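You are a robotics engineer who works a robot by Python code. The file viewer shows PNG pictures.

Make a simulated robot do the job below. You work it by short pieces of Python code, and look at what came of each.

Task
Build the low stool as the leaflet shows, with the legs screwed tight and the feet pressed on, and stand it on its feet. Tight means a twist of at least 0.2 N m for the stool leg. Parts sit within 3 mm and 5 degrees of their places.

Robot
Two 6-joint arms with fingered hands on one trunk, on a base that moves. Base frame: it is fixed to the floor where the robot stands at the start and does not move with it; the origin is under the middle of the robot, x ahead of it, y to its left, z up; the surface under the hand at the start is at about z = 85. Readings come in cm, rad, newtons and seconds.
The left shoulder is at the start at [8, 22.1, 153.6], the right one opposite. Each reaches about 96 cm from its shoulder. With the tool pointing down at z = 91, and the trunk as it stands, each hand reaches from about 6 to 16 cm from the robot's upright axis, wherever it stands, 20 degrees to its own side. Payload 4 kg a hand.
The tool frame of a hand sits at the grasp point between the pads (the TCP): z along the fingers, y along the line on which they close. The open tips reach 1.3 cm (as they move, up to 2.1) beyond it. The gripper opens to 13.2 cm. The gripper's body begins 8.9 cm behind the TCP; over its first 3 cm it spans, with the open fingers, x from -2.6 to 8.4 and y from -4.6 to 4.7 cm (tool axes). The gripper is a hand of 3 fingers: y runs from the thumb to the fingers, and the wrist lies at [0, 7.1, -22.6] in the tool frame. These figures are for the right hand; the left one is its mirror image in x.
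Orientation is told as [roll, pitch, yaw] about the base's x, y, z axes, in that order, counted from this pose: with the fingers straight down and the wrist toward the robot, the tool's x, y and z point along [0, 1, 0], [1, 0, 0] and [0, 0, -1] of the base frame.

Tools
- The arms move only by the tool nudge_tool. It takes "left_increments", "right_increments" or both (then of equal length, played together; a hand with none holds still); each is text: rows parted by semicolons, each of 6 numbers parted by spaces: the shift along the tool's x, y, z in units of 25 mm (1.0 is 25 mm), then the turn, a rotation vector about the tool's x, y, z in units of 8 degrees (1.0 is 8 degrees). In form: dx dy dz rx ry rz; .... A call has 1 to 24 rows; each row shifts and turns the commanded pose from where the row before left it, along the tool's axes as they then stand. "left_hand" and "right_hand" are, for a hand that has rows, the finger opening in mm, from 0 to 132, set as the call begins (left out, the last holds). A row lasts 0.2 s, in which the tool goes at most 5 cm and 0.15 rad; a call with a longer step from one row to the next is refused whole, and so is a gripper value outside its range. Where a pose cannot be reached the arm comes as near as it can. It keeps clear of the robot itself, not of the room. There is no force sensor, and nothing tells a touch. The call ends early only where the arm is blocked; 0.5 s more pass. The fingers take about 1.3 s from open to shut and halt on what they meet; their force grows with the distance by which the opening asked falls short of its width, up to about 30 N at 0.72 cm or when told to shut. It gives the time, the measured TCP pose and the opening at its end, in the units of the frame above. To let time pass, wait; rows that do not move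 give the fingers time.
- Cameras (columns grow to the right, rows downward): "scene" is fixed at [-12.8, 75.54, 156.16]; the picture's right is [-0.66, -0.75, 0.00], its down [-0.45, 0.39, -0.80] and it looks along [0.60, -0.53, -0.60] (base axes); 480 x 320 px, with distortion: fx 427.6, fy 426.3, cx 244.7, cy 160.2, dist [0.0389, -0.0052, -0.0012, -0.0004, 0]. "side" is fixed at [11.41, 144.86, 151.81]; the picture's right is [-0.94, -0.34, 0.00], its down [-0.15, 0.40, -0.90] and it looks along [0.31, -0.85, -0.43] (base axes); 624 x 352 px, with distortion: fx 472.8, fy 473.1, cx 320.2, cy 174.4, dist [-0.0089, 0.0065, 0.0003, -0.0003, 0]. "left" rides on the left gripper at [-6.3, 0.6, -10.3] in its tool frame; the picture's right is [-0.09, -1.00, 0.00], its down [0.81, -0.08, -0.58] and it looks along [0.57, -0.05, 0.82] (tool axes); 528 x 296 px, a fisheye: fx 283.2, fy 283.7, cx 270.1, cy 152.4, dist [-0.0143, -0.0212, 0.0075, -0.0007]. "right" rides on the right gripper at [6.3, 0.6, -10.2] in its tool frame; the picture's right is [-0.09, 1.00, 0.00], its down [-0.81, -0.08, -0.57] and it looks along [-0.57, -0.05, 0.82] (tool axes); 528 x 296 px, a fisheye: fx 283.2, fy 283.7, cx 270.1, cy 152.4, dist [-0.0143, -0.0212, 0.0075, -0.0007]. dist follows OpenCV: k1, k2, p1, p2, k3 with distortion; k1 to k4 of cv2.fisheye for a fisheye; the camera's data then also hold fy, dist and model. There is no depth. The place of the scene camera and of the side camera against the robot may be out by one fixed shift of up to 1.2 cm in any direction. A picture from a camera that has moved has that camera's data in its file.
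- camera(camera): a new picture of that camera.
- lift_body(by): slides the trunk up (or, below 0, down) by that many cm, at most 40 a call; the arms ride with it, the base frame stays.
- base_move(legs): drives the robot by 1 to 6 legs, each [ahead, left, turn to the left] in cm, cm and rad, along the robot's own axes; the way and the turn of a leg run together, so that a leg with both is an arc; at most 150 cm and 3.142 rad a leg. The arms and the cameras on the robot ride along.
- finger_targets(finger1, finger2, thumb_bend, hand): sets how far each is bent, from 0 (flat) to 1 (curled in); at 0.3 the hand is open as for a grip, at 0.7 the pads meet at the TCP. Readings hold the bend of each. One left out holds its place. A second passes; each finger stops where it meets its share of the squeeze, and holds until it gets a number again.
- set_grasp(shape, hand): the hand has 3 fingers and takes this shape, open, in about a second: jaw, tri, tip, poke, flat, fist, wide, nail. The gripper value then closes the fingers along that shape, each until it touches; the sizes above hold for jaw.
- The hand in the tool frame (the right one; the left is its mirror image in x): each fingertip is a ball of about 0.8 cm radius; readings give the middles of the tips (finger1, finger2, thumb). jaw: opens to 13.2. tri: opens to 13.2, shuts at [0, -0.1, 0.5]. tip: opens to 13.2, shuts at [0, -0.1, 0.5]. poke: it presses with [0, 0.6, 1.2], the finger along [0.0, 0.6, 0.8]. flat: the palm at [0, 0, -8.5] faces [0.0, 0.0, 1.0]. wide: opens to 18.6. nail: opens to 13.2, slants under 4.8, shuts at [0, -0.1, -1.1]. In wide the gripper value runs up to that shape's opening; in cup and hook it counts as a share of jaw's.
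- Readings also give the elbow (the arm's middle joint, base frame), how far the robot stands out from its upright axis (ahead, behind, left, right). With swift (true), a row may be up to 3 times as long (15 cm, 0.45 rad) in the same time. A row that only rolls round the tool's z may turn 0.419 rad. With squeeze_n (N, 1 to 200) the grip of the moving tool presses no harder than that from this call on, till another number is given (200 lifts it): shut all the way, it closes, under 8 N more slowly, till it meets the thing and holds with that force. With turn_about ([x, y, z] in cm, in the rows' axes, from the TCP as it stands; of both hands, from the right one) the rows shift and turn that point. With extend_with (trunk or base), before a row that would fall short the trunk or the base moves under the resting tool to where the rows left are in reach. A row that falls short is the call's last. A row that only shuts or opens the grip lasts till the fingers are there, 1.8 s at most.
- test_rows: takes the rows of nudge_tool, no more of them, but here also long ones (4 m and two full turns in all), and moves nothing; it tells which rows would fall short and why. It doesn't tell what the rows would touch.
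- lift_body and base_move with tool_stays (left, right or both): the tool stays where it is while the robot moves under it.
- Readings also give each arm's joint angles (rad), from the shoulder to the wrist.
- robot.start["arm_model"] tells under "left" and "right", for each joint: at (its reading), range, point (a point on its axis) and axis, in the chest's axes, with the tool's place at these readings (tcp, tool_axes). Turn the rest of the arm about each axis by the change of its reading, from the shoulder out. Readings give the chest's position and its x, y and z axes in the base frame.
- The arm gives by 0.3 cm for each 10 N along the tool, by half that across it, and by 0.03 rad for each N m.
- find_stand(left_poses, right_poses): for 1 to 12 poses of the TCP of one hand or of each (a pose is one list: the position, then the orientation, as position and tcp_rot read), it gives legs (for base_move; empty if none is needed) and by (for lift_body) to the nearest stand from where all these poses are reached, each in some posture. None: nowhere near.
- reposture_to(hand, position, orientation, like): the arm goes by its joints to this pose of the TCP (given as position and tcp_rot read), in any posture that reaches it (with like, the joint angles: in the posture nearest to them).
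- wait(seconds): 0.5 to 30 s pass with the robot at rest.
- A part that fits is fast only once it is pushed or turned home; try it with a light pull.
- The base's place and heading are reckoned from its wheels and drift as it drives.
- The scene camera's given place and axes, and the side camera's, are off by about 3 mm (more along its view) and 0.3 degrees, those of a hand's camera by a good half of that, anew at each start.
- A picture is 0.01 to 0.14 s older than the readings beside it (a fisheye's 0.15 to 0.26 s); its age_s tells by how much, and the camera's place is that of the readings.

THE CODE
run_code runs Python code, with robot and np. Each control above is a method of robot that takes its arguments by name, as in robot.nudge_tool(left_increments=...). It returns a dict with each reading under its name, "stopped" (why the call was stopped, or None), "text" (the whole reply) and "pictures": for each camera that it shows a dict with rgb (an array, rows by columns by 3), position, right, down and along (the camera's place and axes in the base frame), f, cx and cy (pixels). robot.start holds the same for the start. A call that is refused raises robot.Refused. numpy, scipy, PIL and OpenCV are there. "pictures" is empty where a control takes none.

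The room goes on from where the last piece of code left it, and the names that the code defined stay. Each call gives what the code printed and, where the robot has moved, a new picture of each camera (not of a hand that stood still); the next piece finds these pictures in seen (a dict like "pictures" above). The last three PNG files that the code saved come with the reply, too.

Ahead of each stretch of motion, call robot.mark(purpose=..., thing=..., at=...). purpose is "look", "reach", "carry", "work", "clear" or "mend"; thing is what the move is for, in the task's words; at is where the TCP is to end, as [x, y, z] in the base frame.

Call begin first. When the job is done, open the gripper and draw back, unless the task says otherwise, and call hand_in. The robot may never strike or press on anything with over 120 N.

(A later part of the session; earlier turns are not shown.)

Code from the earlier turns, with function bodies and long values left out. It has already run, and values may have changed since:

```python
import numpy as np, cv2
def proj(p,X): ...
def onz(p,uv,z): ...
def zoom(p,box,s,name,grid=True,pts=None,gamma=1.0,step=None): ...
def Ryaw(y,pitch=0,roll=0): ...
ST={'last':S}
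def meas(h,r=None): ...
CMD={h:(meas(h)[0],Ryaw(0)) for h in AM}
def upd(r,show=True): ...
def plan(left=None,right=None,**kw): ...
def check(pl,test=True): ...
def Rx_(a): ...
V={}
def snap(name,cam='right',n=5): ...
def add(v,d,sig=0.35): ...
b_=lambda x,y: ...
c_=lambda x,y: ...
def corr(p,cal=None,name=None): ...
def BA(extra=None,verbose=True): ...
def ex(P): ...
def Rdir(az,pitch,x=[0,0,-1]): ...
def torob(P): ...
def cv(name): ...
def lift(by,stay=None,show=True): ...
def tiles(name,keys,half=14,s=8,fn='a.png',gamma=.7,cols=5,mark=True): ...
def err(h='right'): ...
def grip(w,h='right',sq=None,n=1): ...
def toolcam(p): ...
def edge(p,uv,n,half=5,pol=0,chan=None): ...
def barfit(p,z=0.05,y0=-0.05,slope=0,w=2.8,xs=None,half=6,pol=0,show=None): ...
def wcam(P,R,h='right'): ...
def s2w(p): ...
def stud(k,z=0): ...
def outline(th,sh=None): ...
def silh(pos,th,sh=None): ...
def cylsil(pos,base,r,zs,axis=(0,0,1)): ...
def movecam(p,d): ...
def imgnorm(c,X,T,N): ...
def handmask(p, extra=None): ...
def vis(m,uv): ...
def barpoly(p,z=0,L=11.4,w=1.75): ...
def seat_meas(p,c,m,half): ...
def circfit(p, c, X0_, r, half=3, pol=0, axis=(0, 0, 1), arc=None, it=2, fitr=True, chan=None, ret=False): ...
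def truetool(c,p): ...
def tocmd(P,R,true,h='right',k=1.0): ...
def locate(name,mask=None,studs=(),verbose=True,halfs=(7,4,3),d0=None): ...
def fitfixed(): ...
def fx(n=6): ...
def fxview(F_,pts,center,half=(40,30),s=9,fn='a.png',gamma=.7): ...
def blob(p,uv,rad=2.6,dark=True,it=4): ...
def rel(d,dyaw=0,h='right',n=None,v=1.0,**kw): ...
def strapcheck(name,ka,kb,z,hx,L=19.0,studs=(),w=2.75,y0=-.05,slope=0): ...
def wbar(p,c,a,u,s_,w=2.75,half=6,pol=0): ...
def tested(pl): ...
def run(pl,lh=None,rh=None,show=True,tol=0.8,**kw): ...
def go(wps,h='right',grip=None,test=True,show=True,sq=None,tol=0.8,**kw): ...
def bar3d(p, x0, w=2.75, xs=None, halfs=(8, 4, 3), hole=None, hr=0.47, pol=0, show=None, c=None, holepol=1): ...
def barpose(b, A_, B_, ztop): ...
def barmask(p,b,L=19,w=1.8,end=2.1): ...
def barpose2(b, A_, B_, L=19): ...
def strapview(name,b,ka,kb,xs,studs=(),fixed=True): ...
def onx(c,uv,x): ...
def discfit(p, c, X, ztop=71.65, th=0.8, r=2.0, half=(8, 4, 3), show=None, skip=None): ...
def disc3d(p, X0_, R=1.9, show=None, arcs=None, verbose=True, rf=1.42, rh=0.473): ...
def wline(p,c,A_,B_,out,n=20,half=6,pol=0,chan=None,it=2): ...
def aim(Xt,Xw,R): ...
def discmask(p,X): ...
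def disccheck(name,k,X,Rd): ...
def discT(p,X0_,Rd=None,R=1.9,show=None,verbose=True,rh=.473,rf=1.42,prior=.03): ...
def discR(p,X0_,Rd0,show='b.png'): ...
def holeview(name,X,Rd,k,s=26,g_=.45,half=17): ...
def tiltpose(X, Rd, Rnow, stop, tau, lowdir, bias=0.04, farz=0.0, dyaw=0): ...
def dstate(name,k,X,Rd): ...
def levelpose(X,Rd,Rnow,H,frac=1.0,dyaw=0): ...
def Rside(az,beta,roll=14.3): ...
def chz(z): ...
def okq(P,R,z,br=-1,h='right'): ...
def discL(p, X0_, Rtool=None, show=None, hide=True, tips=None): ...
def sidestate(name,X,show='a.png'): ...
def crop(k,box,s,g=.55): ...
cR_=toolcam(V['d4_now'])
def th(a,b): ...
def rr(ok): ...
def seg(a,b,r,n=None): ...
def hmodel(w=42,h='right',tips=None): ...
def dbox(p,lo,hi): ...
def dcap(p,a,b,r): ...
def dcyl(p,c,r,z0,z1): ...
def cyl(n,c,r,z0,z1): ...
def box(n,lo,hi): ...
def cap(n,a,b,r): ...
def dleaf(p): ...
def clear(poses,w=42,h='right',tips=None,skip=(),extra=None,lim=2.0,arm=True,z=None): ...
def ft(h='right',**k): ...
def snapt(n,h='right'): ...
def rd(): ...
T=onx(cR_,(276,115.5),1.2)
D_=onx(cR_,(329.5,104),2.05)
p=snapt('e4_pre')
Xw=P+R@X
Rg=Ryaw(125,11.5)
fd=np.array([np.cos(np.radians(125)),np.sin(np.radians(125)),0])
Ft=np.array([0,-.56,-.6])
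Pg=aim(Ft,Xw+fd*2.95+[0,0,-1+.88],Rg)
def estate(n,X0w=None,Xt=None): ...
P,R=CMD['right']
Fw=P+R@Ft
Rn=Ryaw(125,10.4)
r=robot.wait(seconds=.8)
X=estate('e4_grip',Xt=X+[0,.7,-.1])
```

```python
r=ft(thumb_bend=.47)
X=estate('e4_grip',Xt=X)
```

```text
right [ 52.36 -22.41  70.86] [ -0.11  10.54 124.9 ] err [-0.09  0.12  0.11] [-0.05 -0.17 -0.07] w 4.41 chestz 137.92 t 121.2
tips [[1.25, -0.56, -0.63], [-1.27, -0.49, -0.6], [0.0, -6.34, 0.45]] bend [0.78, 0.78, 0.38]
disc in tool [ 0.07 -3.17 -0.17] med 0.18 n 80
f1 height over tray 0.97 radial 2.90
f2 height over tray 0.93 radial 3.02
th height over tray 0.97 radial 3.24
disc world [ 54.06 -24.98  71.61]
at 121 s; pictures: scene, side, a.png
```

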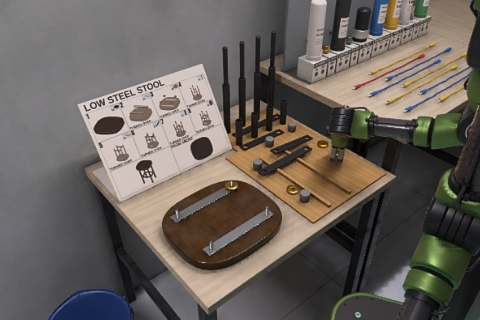

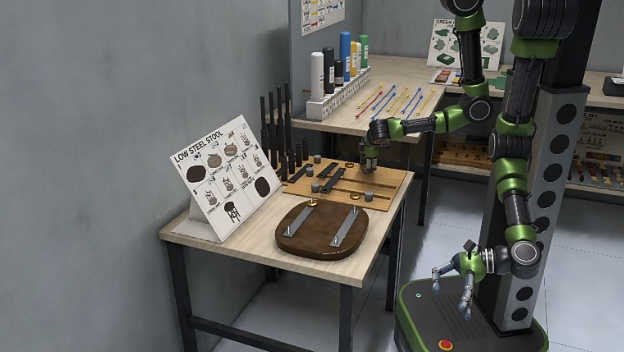

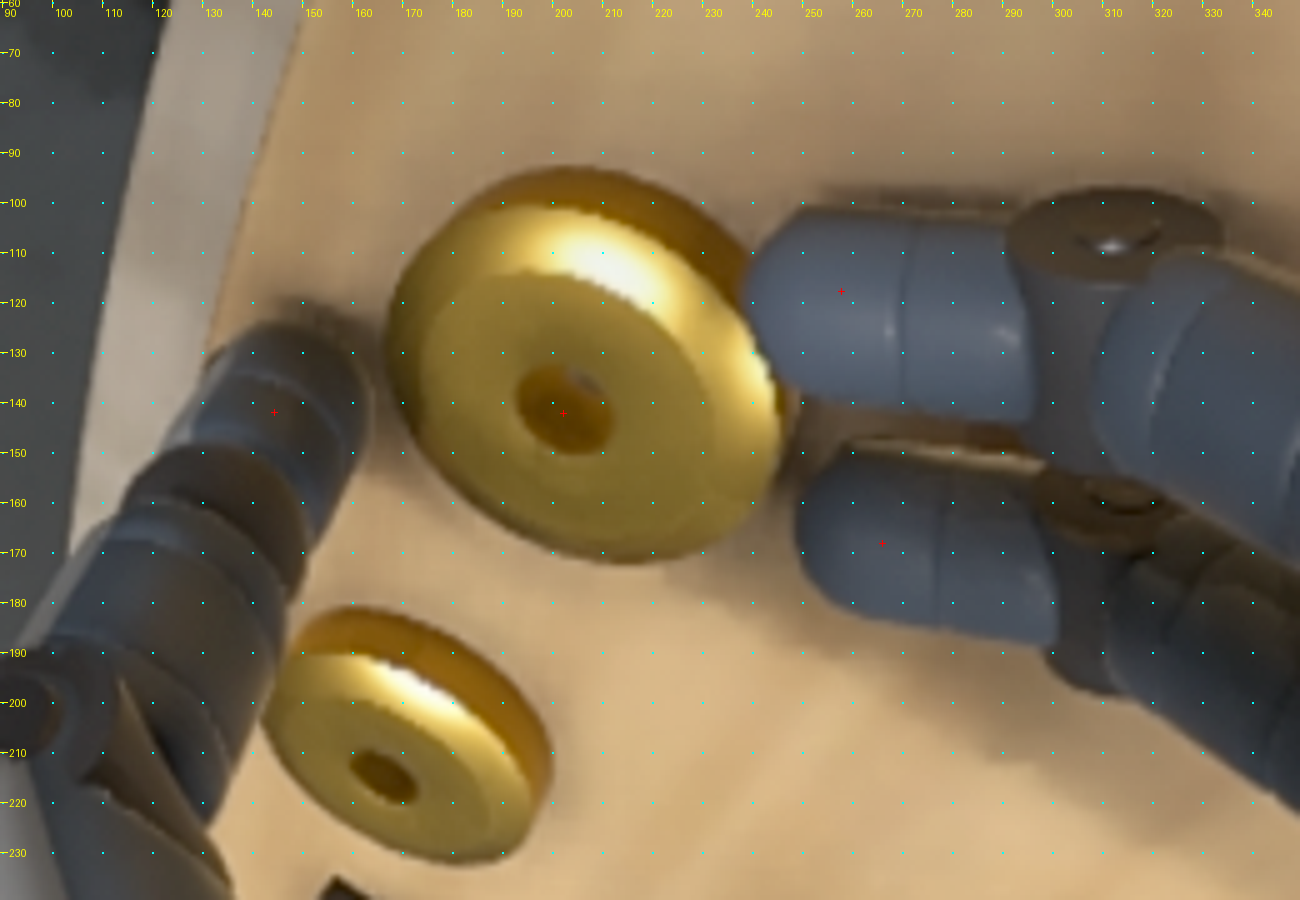

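```python
P,R=CMD['right'];Fw=P+R@Ft;Rn=Ryaw(125,11.8)
go([(aim(Ft,Fw+[0,0,.03],Rn),Rn)],v=.4,n=3);print(ST['last']['right_fingertips'],ST['last']['right_bend'])
X=estate('e4_grip',Xt=X)
```

```text
right [ 52.37 -22.38  70.87] [ -0.29  11.52 124.9 ] err [-0.09  0.16  0.1 ] [ 0.39 -0.07 -0.04] w 4.31 chestz 137.92 t 122.0
[[1.25, -0.56, -0.63], [-1.27, -0.49, -0.6], [0.03, -6.32, 0.31]] [0.78, 0.78, 0.39]
disc in tool [ 0.08 -3.2  -0.12] med 0.21 n 81
f1 height over tray 0.97 radial 2.94
f2 height over tray 0.94 radial 3.07
th height over tray 1.20 radial 3.14
disc world [ 54.09 -24.98  71.62]
at 122 s; pictures: scene, side, a.png
```

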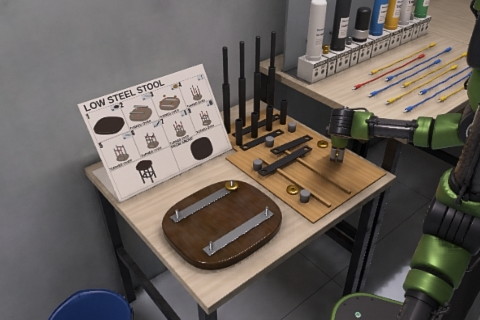

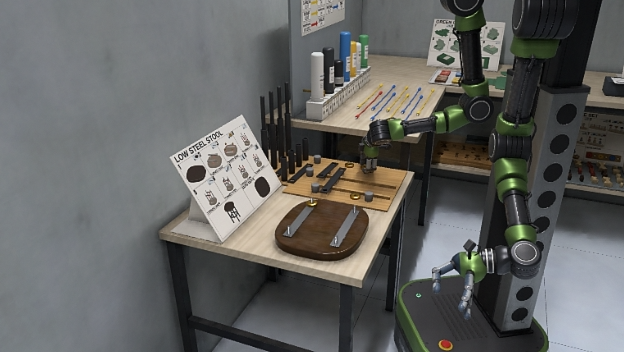

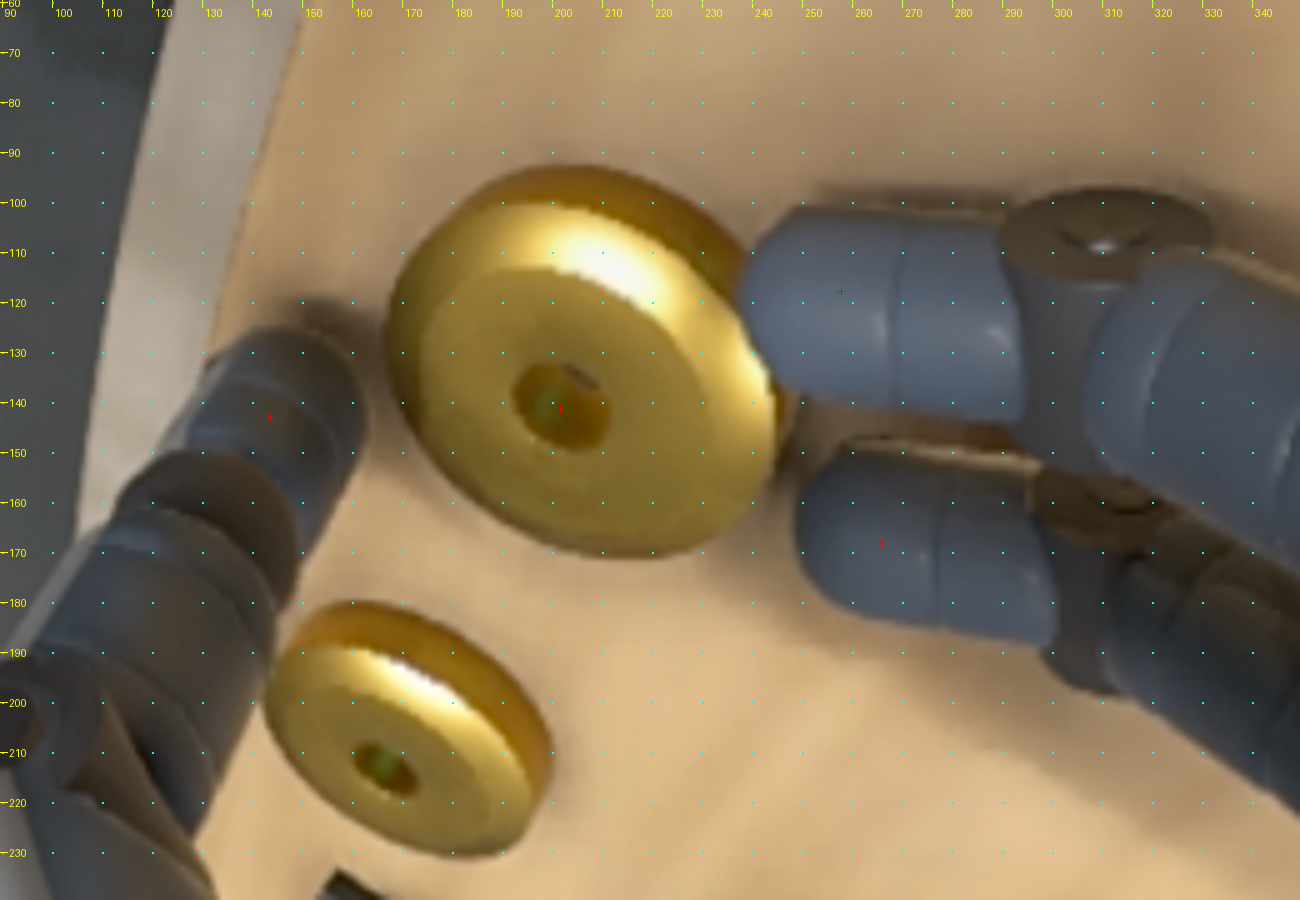

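```python
r=ft(thumb_bend=.48)
X=estate('e4_grip',Xt=X)
```

```text
right [ 52.46 -22.46  70.93] [ -0.34  11.69 124.85] err [-0.    0.08  0.16] [ 0.28 -0.21 -0.08] w 3.54 chestz 137.93 t 122.9
tips [[1.21, -0.51, -0.53], [-1.16, -0.51, -0.53], [0.0, -5.25, 0.35]] bend [0.78, 0.78, 0.43]
disc in tool [ 0.04 -2.93 -0.1 ] med 0.17 n 68
f1 height over tray 0.93 radial 2.72
f2 height over tray 0.94 radial 2.73
th height over tray 1.03 radial 2.37
disc world [ 54.05 -24.82  71.62]
at 123 s; pictures: scene, right, side, a.png
```

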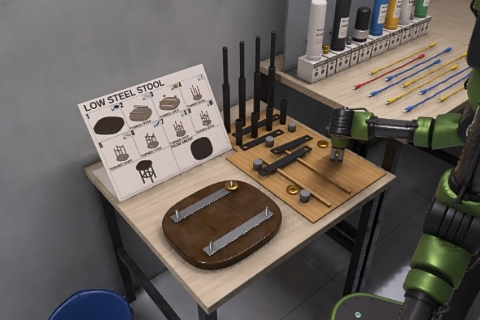

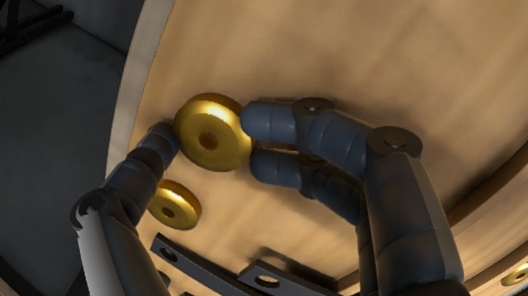

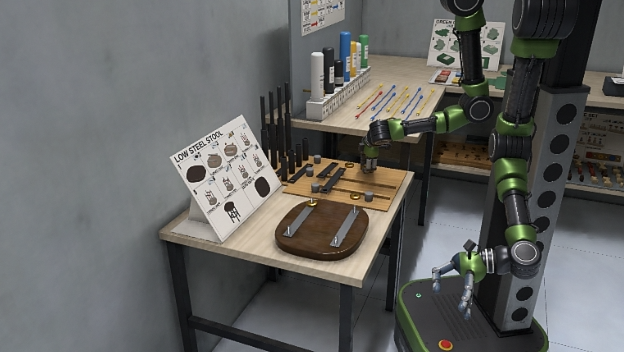

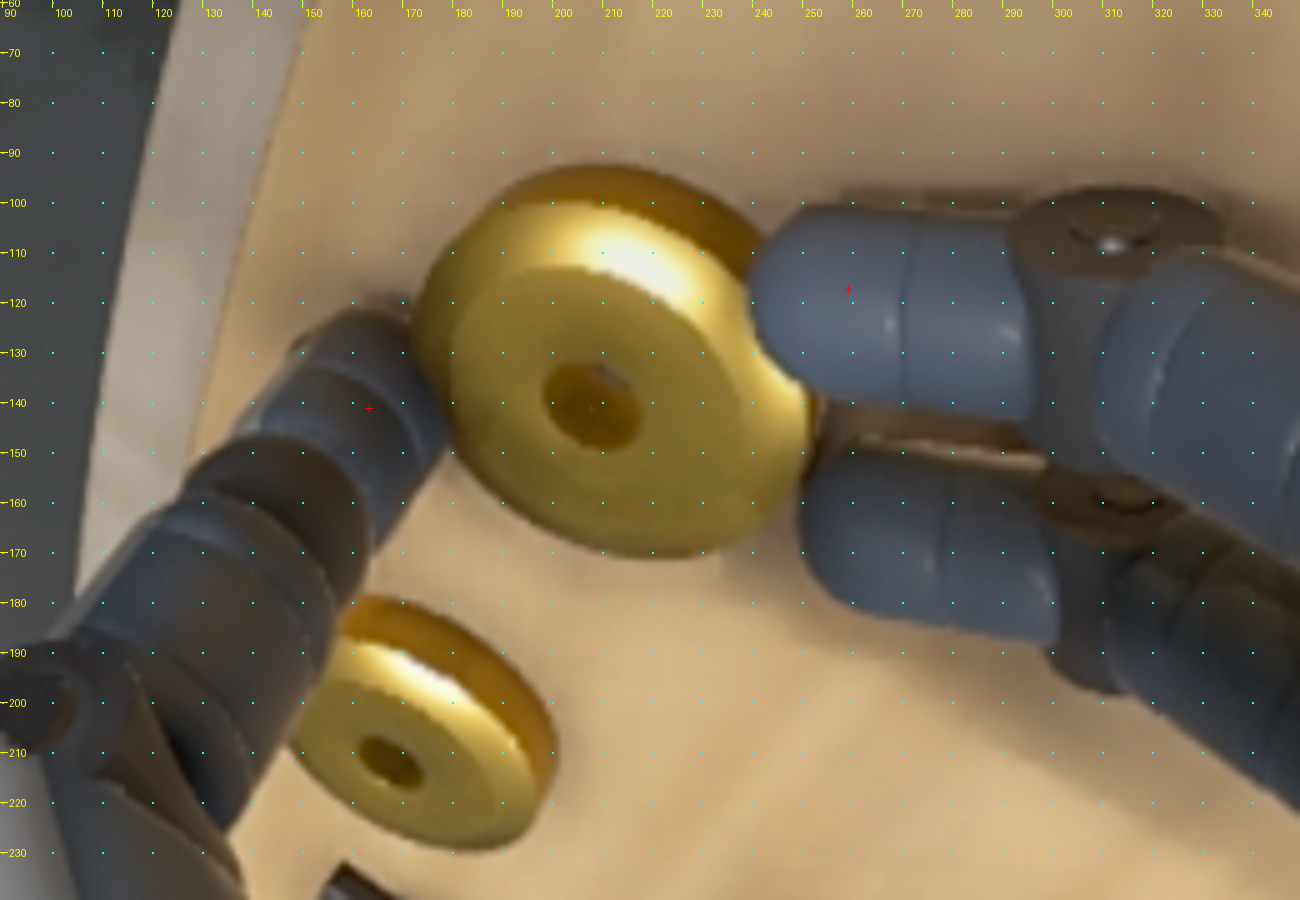

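```python
P,R=CMD['right'];Fw=P+R@Ft;Rn=Ryaw(125,9.6)
go([(aim(Ft,Fw+[0,0,-.03],Rn),Rn)],v=.4,n=1);print(ST['last']['right_fingertips'],ST['last']['right_bend'])
X=estate('e4_grip2',Xt=X)
robot.mark(purpose='carry',thing='disc',at=[float(x) for x in aim(X,stud('NR',3)+[0,0,1],Ryaw(160,10))])
rel([0,0,1.6],v=.4);print(ST['last']['right_fingertips'],ST['last']['right_bend'])
X=estate('e4_up',Xt=X)
```

```text
right [ 52.64 -22.5   70.98] [ -0.29  10.49 124.68] err [0.19 0.02 0.23] [-0.57 -0.74 -0.27] w 3.57 chestz 137.93 t 123.6
[[1.21, -0.51, -0.53], [-1.23, -0.48, -0.49], [0.0, -5.25, 0.35]] [0.77, 0.77, 0.43]
disc in tool [ 0.03 -2.81 -0.07] med 0.18 n 66
f1 height over tray 1.03 radial 2.62
f2 height over tray 1.00 radial 2.68
th height over tray 1.03 radial 2.48
disc world [ 54.18 -24.78  71.56]
right [ 52.34 -22.5   72.3 ] [ -0.11   9.57 124.62] err [-0.11  0.02 -0.05] [ 0.09 -0.07 -0.36] w 2.96 chestz 137.91 t 125.0
[[1.22, -0.51, -0.44], [-1.21, -0.29, -0.4], [-0.02, -4.74, 0.5]] [0.77, 0.77, 0.46]
disc in tool [-1.17 -3.39  1.35] med 0.86 n 32
f1 height over tray 2.28 radial 3.95
f2 height over tray 2.21 radial 3.35
th height over tray 2.06 radial 1.66
disc world [ 55.33 -24.77  71.54]
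at 125 s; pictures: scene, right, side, a.png
```

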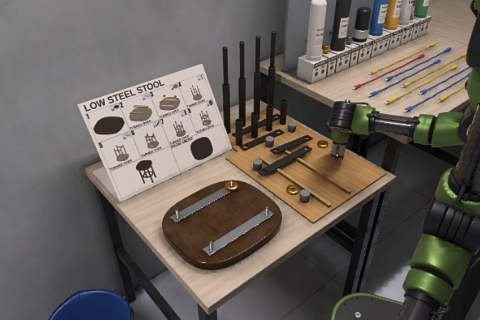

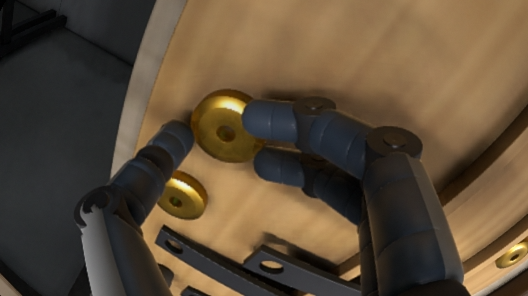

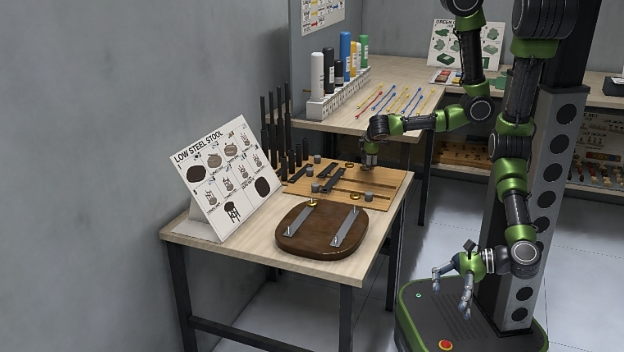

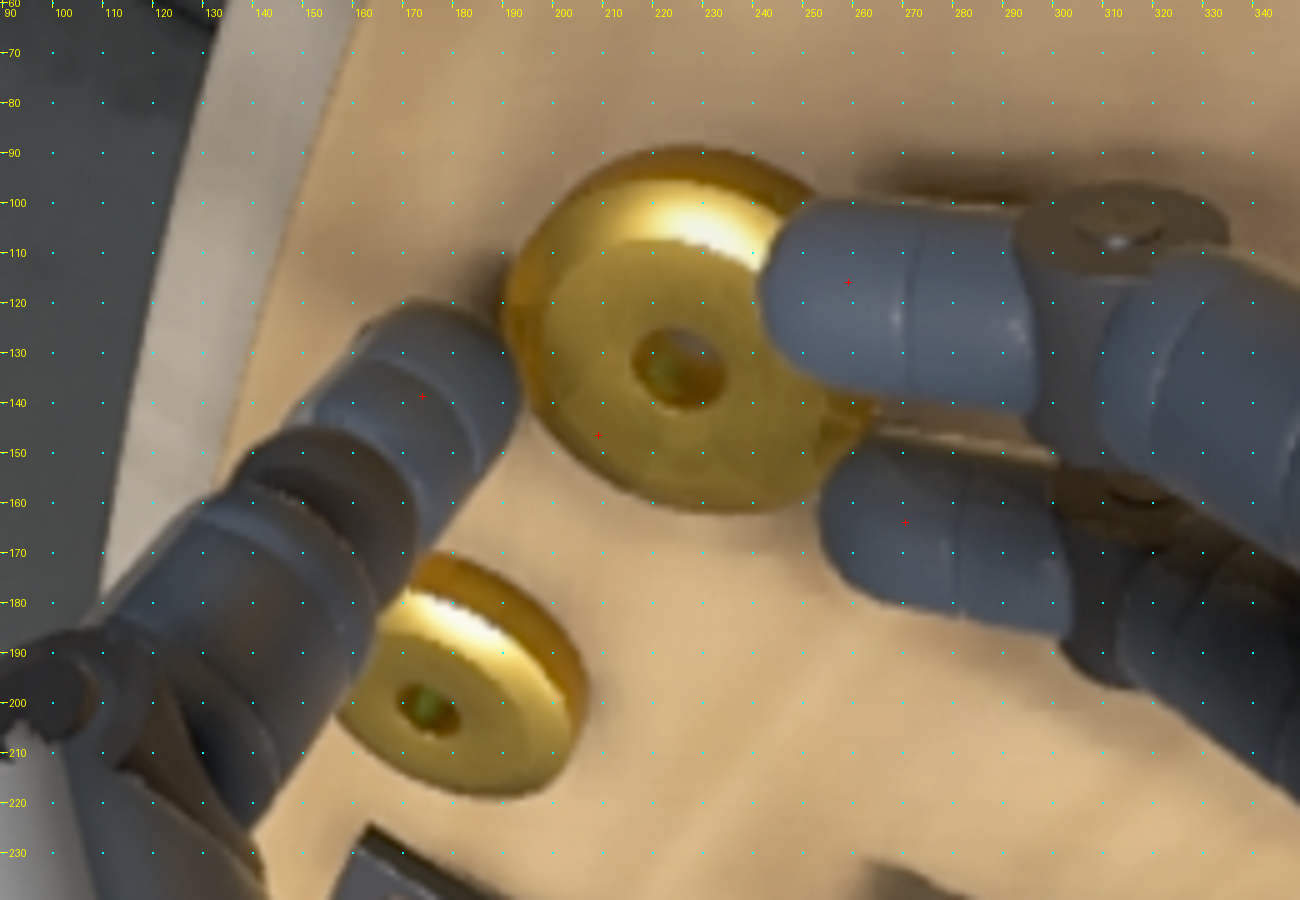

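```python
p=V['e4_up'];P,R=p['tcp'];X=discL(p,R.T@(np.array([53.8,-24.4,71.6])-P),tips=p['tips']);print('disc',P+R@X)
def wedge(p,a,b,z,n=25,half=4,chan=[1,1,1],c=None,side=None):
    c=c or wcam(*p['tcp'],h=p['cam']);L=np.linspace(a,b,n);L=np.c_[L,np.full(n,z)];T=np.tile(L[-1]-L[0],(n,1));T/=np.linalg.norm(T[0]);N=np.cross([0,0,1.],T)
    u,nn=imgnorm(c,L,T,N);o=[];U=[]
    for i in range(n):
        if not(8<u[i,0]<520 and 8<u[i,1]<288):continue
        e,g=edge(p,u[i],nn[i],half,1,chan=chan)
        if g>2:o.append(np.r_[onz(c,e,z),g]);U.append(e)
    return np.array(o),np.array(U)
for k in ['d4_now','e4_pre','e4_up']:
    q=V[k];P,R=q['tcp'];Xd=discL(q,R.T@(np.array([54.05,-25.05,71.6] if k!='e4_up' else [53.8,-24.4,71.6])-P),tips=q['tips']);zt=(P+R@Xd)[2]-1
    a,U=wedge(q,(58,-28.7),(46,-28.7),zt,n=13,half=9,chan=[-.6,0,1.]);print(k,'disc',P+R@Xd,'tray edge',np.round(a[:,[0,1,3]],2).tolist())
    b,U2=wedge(q,(58,-31),(46,-31),zt-.38,n=13,half=12,chan=[-.33,-.33,-.33]);print('   table edge',np.round(b[:,[0,1,3]],2).tolist())
    if k=='d4_now':zoom(q,(150,30,430,130),4,'a.png',pts=np.r_[U,U2])
    if k=='e4_pre':zoom(q,(90,0,260,160),5,'b.png',pts=np.r_[U,U2])
```

```text
disc in tool [-0.34 -2.36  1.06] med 0.23 n 64
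disc [ 54.05 -24.37  71.65]
disc in tool [-1.01 -0.14  0.59] med 0.11 n 89
d4_now disc [ 53.97 -25.12  71.58] tray edge [[58.07, -29.12, 13.84], [57.05, -29.1, 12.7], [56.03, -29.08, 10.41], [55.02, -29.06, 11.92], [54.0, -29.05, 12.54], [52.99, -29.01, 11.46], [51.98, -28.95, 5.96], [51.01, -28.62, 8.74], [50.02, -28.58, 8.99], [47.92, -29.02, 2.63], [47.07, -28.45, 2.63], [46.15, -28.23, 4.08]]
   table edge [[57.93, -30.58, 36.66], [56.94, -30.57, 34.94], [55.96, -30.53, 32.35], [54.98, -30.52, 34.04], [54.0, -30.51, 31.2], [53.02, -30.48, 24.09], [52.04, -30.45, 7.98], [50.91, -31.69, 2.16], [49.18, -30.12, 6.99], [47.83, -31.67, 24.15], [46.76, -31.79, 25.28]]
disc in tool [-0.2  -2.64  3.78] med 0.15 n 77
e4_pre disc [ 54.16 -24.95  71.58] tray edge [[58.05, -28.9, 13.78], [57.04, -28.87, 13.22], [56.03, -28.86, 10.22], [55.03, -28.85, 12.28], [54.02, -28.83, 13.2], [53.01, -28.81, 12.01], [52.01, -28.79, 12.9], [51.0, -28.77, 13.39]]
   table edge [[57.86, -30.57, 36.8], [56.87, -30.54, 37.67], [55.88, -30.53, 36.92], [54.89, -30.5, 35.28], [53.91, -30.49, 40.89], [52.92, -30.46, 32.89], [51.94, -30.45, 32.18]]
disc in tool [-0.34 -2.36  1.06] med 0.23 n 64
e4_up disc [ 54.05 -24.37  71.65] tray edge [[58.1, -28.98, 13.54], [57.08, -28.96, 13.66], [56.07, -28.93, 12.79], [55.05, -28.92, 12.02], [54.04, -28.9, 13.98], [53.03, -28.88, 12.64], [52.02, -28.86, 13.74], [51.01, -28.85, 14.1], [50.01, -28.83, 13.09]]
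   table edge [[57.83, -30.6, 40.49], [56.85, -30.58, 41.57], [55.86, -30.56, 28.82], [54.87, -30.55, 40.64], [53.89, -30.54, 39.36], [52.91, -30.51, 33.32], [51.93, -30.5, 35.49], [50.95, -30.48, 33.51]]
at 125 s; pictures: a.png, b.png
```

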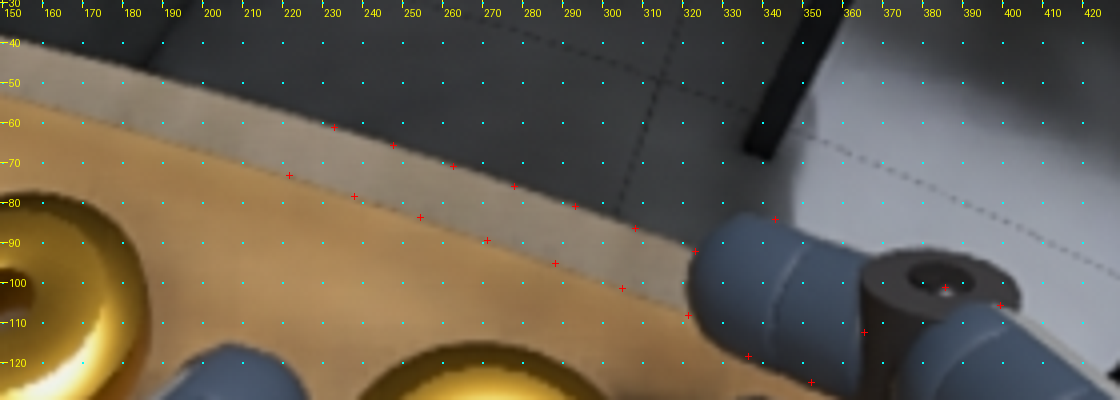

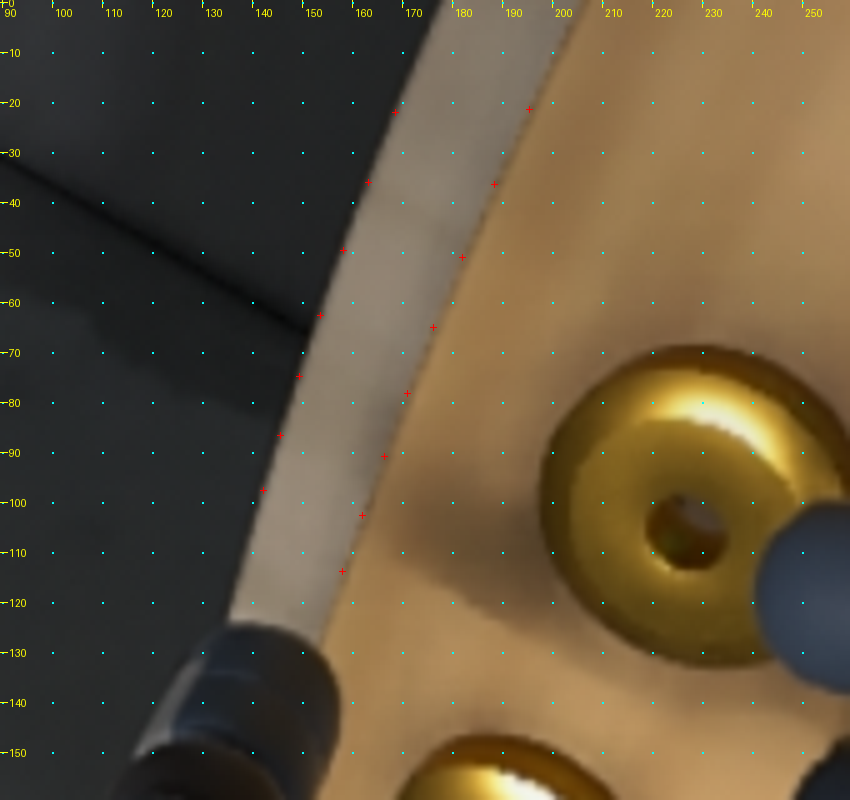

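```python
robot.mark(purpose='reach',thing='disc',at=[54.05,-21.0,71.0])
r=ft(finger1=.835,finger2=.835,thumb_bend=.31)
Xw=np.array([54.05,-24.37,71.65]);Ft=np.array([0,-1.5,-1.1]);tp=[[1.2,-1.5,-1.1],0,[0,-7.35,.42]]
def fpose(xy,hh,yaw,lean,zt=70.65):
    R=Ryaw(yaw,lean);return aim(Ft,(xy[0],xy[1],zt+hh),R),R
wps=[fpose((54.05,-24.37+3.1),2.3,90,15)]
pl=plan(right=wps,v=2,w=.14);check(pl);clear(pl['right'],tips=tp)
go(wps,v=2,w=.14);print(ST['last']['right_fingertips'],ST['last']['right_bend'])
X=estate('f4_pre',Xw)
```

```text
right [ 52.32 -22.52  72.31] [ -0.11   9.57 124.62] err [-0.13 -0.   -0.04] [ 0.09 -0.07 -0.36] w 3.54 chestz 137.91 t 126.3
tips [[1.16, -1.13, -1.11], [-1.18, -1.23, -1.25], [-0.02, -5.63, 0.65]] bend [0.82, 0.82, 0.38]
right n 5 min margin 0.18 maxstep 0.13 bad [] qend [ 0.1  -0.1   0.    1.52 -0.88 -1.83 -1.19]
every row is in reach
right fingertips at the last pose, as now bent (base frame): [[52.8, -20.8, 72.9], [55.2, -20.8, 73.0], [54.0, -25.6, 72.4]]
clear: [('disc4', (0.51, 4, (0.0, -7.4, 0.4))), ('tray', (1.43, 4, (-1.2, -1.5, -1.1))), ('table', (1.8, 4, (-1.2, -1.5, -1.1)))]
right [ 54.13 -20.08  71.52] [ 0.11 14.95 89.78] err [0.08 0.03 0.02] [ 0.05  0.11 -0.25] w 4.99 chestz 137.91 t 127.9
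[[1.11, -1.2, -1.32], [-1.2, -1.26, -1.32], [0.04, -7.27, 0.5]] [0.83, 0.83, 0.31]
disc in tool [-0.04 -4.23  0.99] med 0.11 n 78
f1 height over tray 2.45 radial 3.71
f2 height over tray 2.46 radial 3.66
th height over tray 2.26 radial 2.81
disc world [ 54.15 -24.42  71.66]
at 128 s; pictures: scene, right, side, a.png
```

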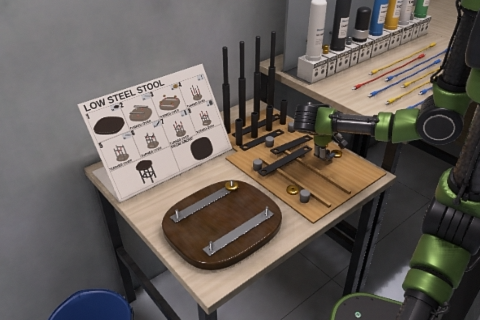

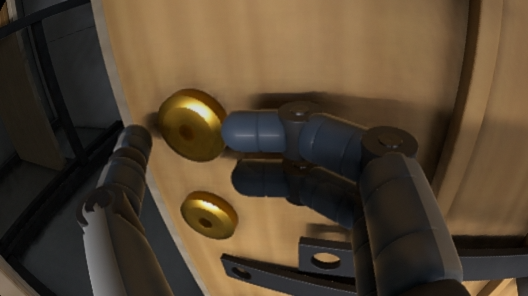

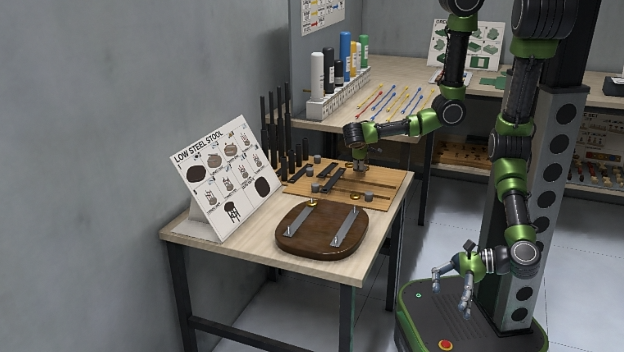

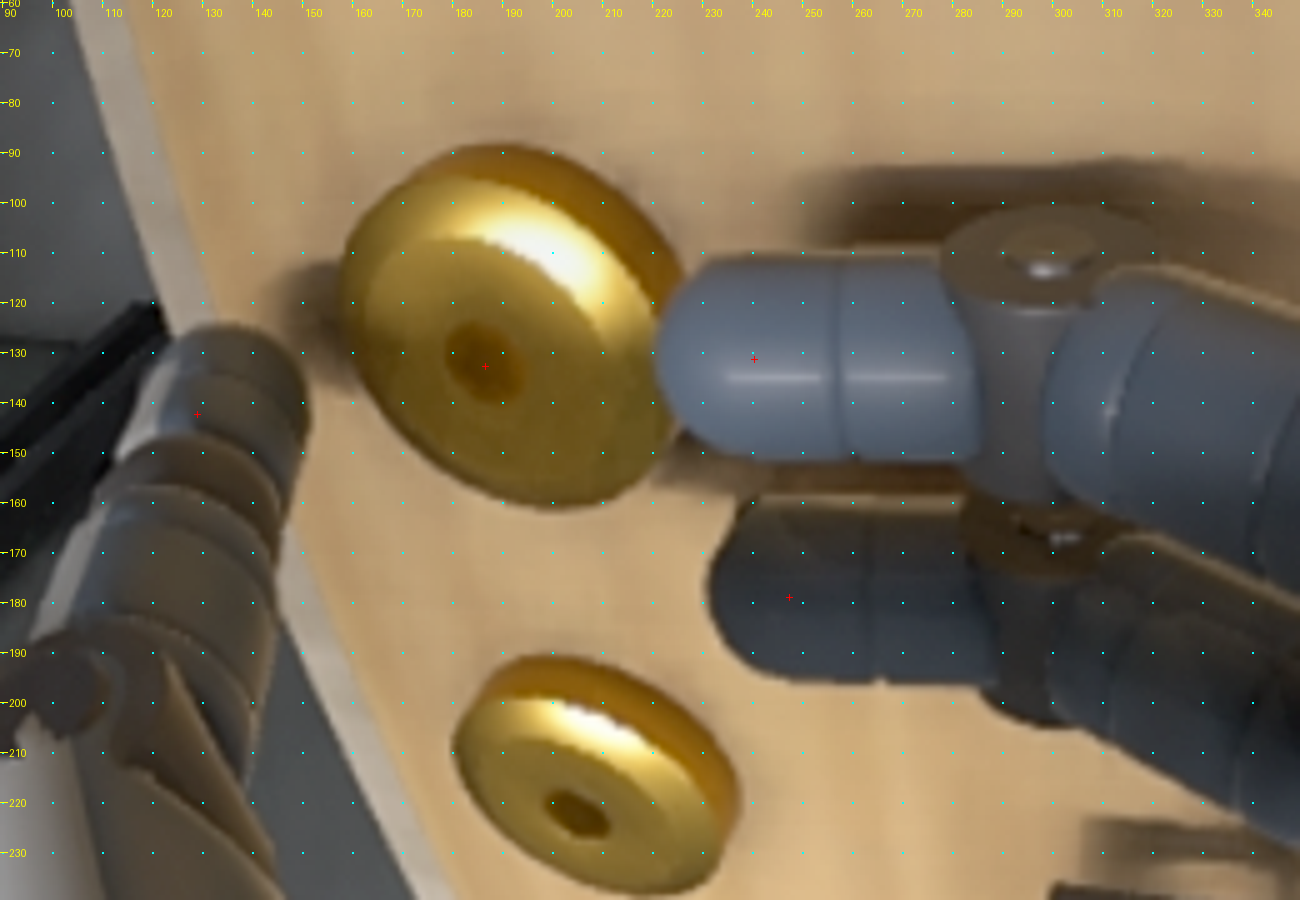

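```python
Ft=np.array([0,-1.25,-1.32]);tp=[[1.2,-1.25,-1.32],0,[0,-7.3,.47]]
box('tray',(37.2,-28.95,60),(92,5,70.67));box('table',(36,-30.6,60),(105,43,70.3))
x0=54.1
wps=[(*fpose((x0,-21.35),1.25,90,15),.4),(*fpose((x0,-23.2),1.1,90,15),.5),(*fpose((x0,-24.9),1.05,90,12.5),.5),fpose((x0,-26.75),.93,90,9.5)]
pl=plan(right=wps,v=.7,v0=.7,v1=.3,acc=.1);check(pl);clear(pl['right'],tips=tp,skip=['disc4'])
robot.mark(purpose='work',thing='disc',at=[float(x) for x in wps[-1][0]])
go(wps,v=.7,v0=.7,v1=.3,acc=.1);print(ST['last']['right_fingertips'],ST['last']['right_bend'])
def tstate(n,Xt,Rd,prior=.1):
    p=snapt(n);P,R=meas('right');X,F_=discT(p,Xt,Rd=Rd,prior=prior,show='b.png')
    ax=-(R@F_[:,2]);print('disc world',P+R@X,'tilt %.1f low side az %.0f'%(np.degrees(np.arccos(ax[2])),np.degrees(np.arctan2(ax[1],ax[0]))))
    for nm,t in zip(('f1','f2','th'),p['tips']):
        d=F_.T@(np.array(t)-X);print(nm,'over disc bottom %.2f radial %.2f'%(1-d[2],np.linalg.norm(d[:2])),'z %.2f'%(P+R@t)[2])
    zoom(p,(70,60,330,240),5,'a.png',gamma=.7);return X,F_
P,R=meas('right');Rd=R.T@Rx_(12)@Ryaw(90)
X,Rd=tstate('f4_edge',R.T@(np.array([54.15,-29.4,71.55])-P),Rd)
```

```text
right n 11 min margin 0.20 maxstep 0.04 bad [] qend [ 0.32 -0.16  0.    1.57 -0.84 -1.62 -1.32]
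every row is in reach
right fingertips at the last pose, as now bent (base frame): [[52.9, -26.6, 71.5], [55.3, -26.6, 71.5], [54.0, -32.9, 70.8]]
clear: [('tray', (0.06, 10, (-1.2, -1.2, -1.3))), ('table', (0.25, 5, (0.0, -7.3, 0.5)))]
right [ 54.1  -25.49  70.26] [ 0.    9.51 89.95] err [0.   0.25 0.19] [-0.01  0.   -0.05] w 5.04 chestz 137.91 t 130.7
[[1.11, -1.2, -1.32], [-1.15, -1.22, -1.43], [-0.05, -7.38, 0.36]] [0.83, 0.83, 0.31]
disc in tool [-0.17 -3.69 -0.74] tilt [10.04  1.12] med 0.12 n 45
disc world [ 54.26 -29.01  71.6 ] tilt 2.3 low side az -60
f1 over disc bottom 1.04 radial 2.86 z 71.76
f2 over disc bottom 1.20 radial 2.74 z 71.87
th over disc bottom 0.65 radial 3.84 z 71.12
at 131 s; pictures: scene, right, side, b.png, a.png
```

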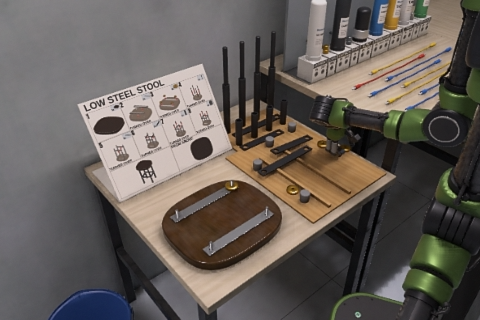

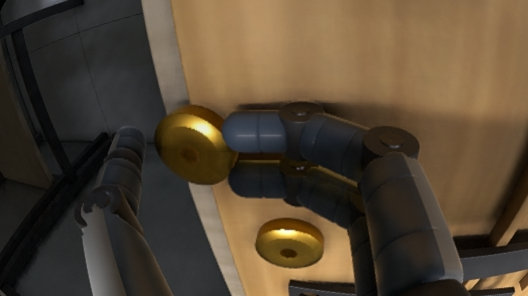

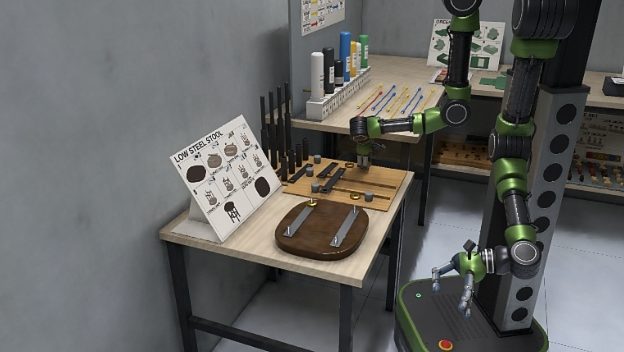

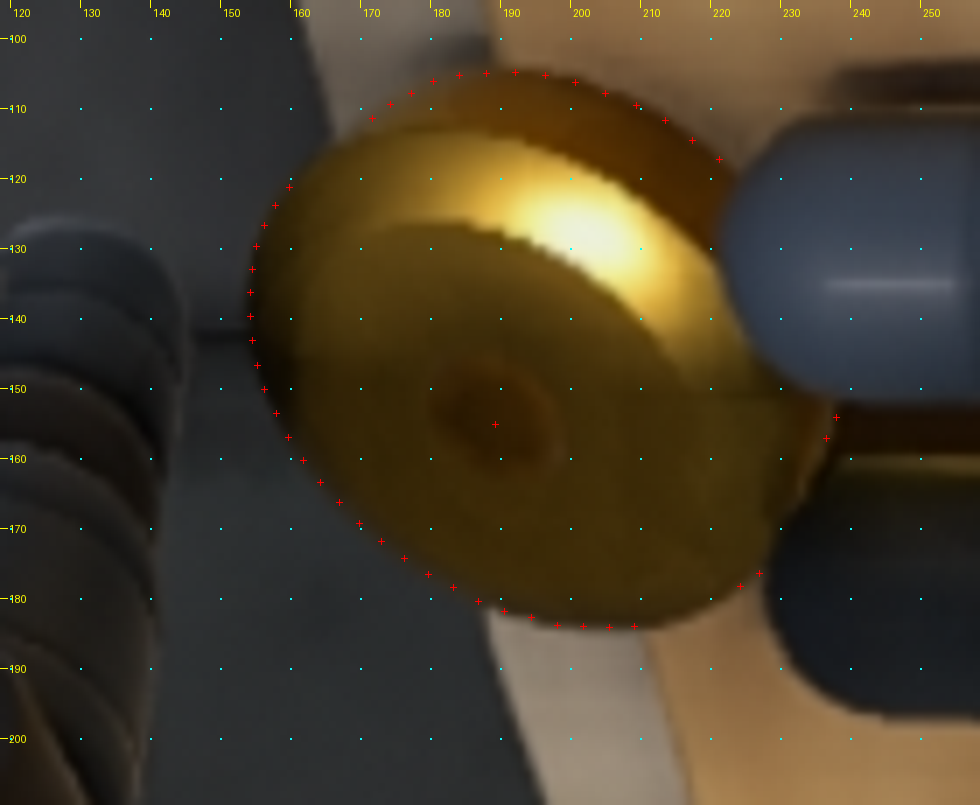

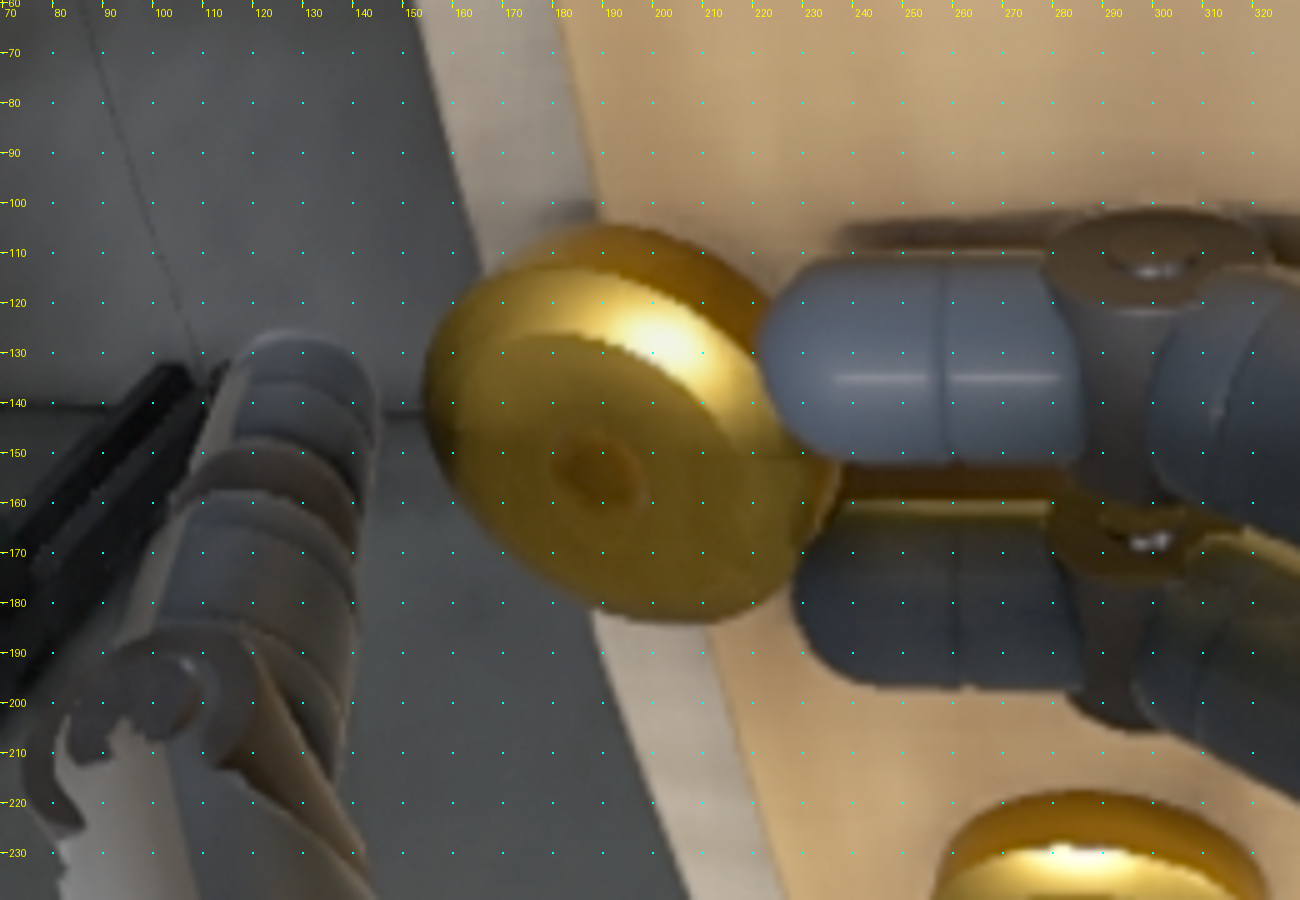

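```python
rel([0,-.38,-.15],v=.25);print(ST['last']['right_fingertips'],ST['last']['right_bend'])
X,Rd=tstate('f4_edge2',X+[0,0,0],Rd)
```

```text
right [ 54.15 -25.89  70.11] [ 0.    9.51 89.95] err [0.05 0.23 0.19] [-0.01  0.   -0.05] w 5.09 chestz 137.92 t 131.8
[[1.25, -1.11, -1.41], [-1.23, -1.24, -1.32], [-0.05, -7.38, 0.36]] [0.83, 0.83, 0.31]
disc in tool [-6.94 -5.48  5.78] tilt [35.3  -2.28] med 0.10 n 10
disc world [ 61.08 -32.26  65.31] tilt 33.4 low side az 92
f1 over disc bottom 9.53 radial 8.07 z 71.68
f2 over disc bottom 9.34 radial 5.61 z 71.62
th over disc bottom 5.35 radial 7.85 z 70.97
at 133 s; pictures: scene, right, side, b.png, a.png
```

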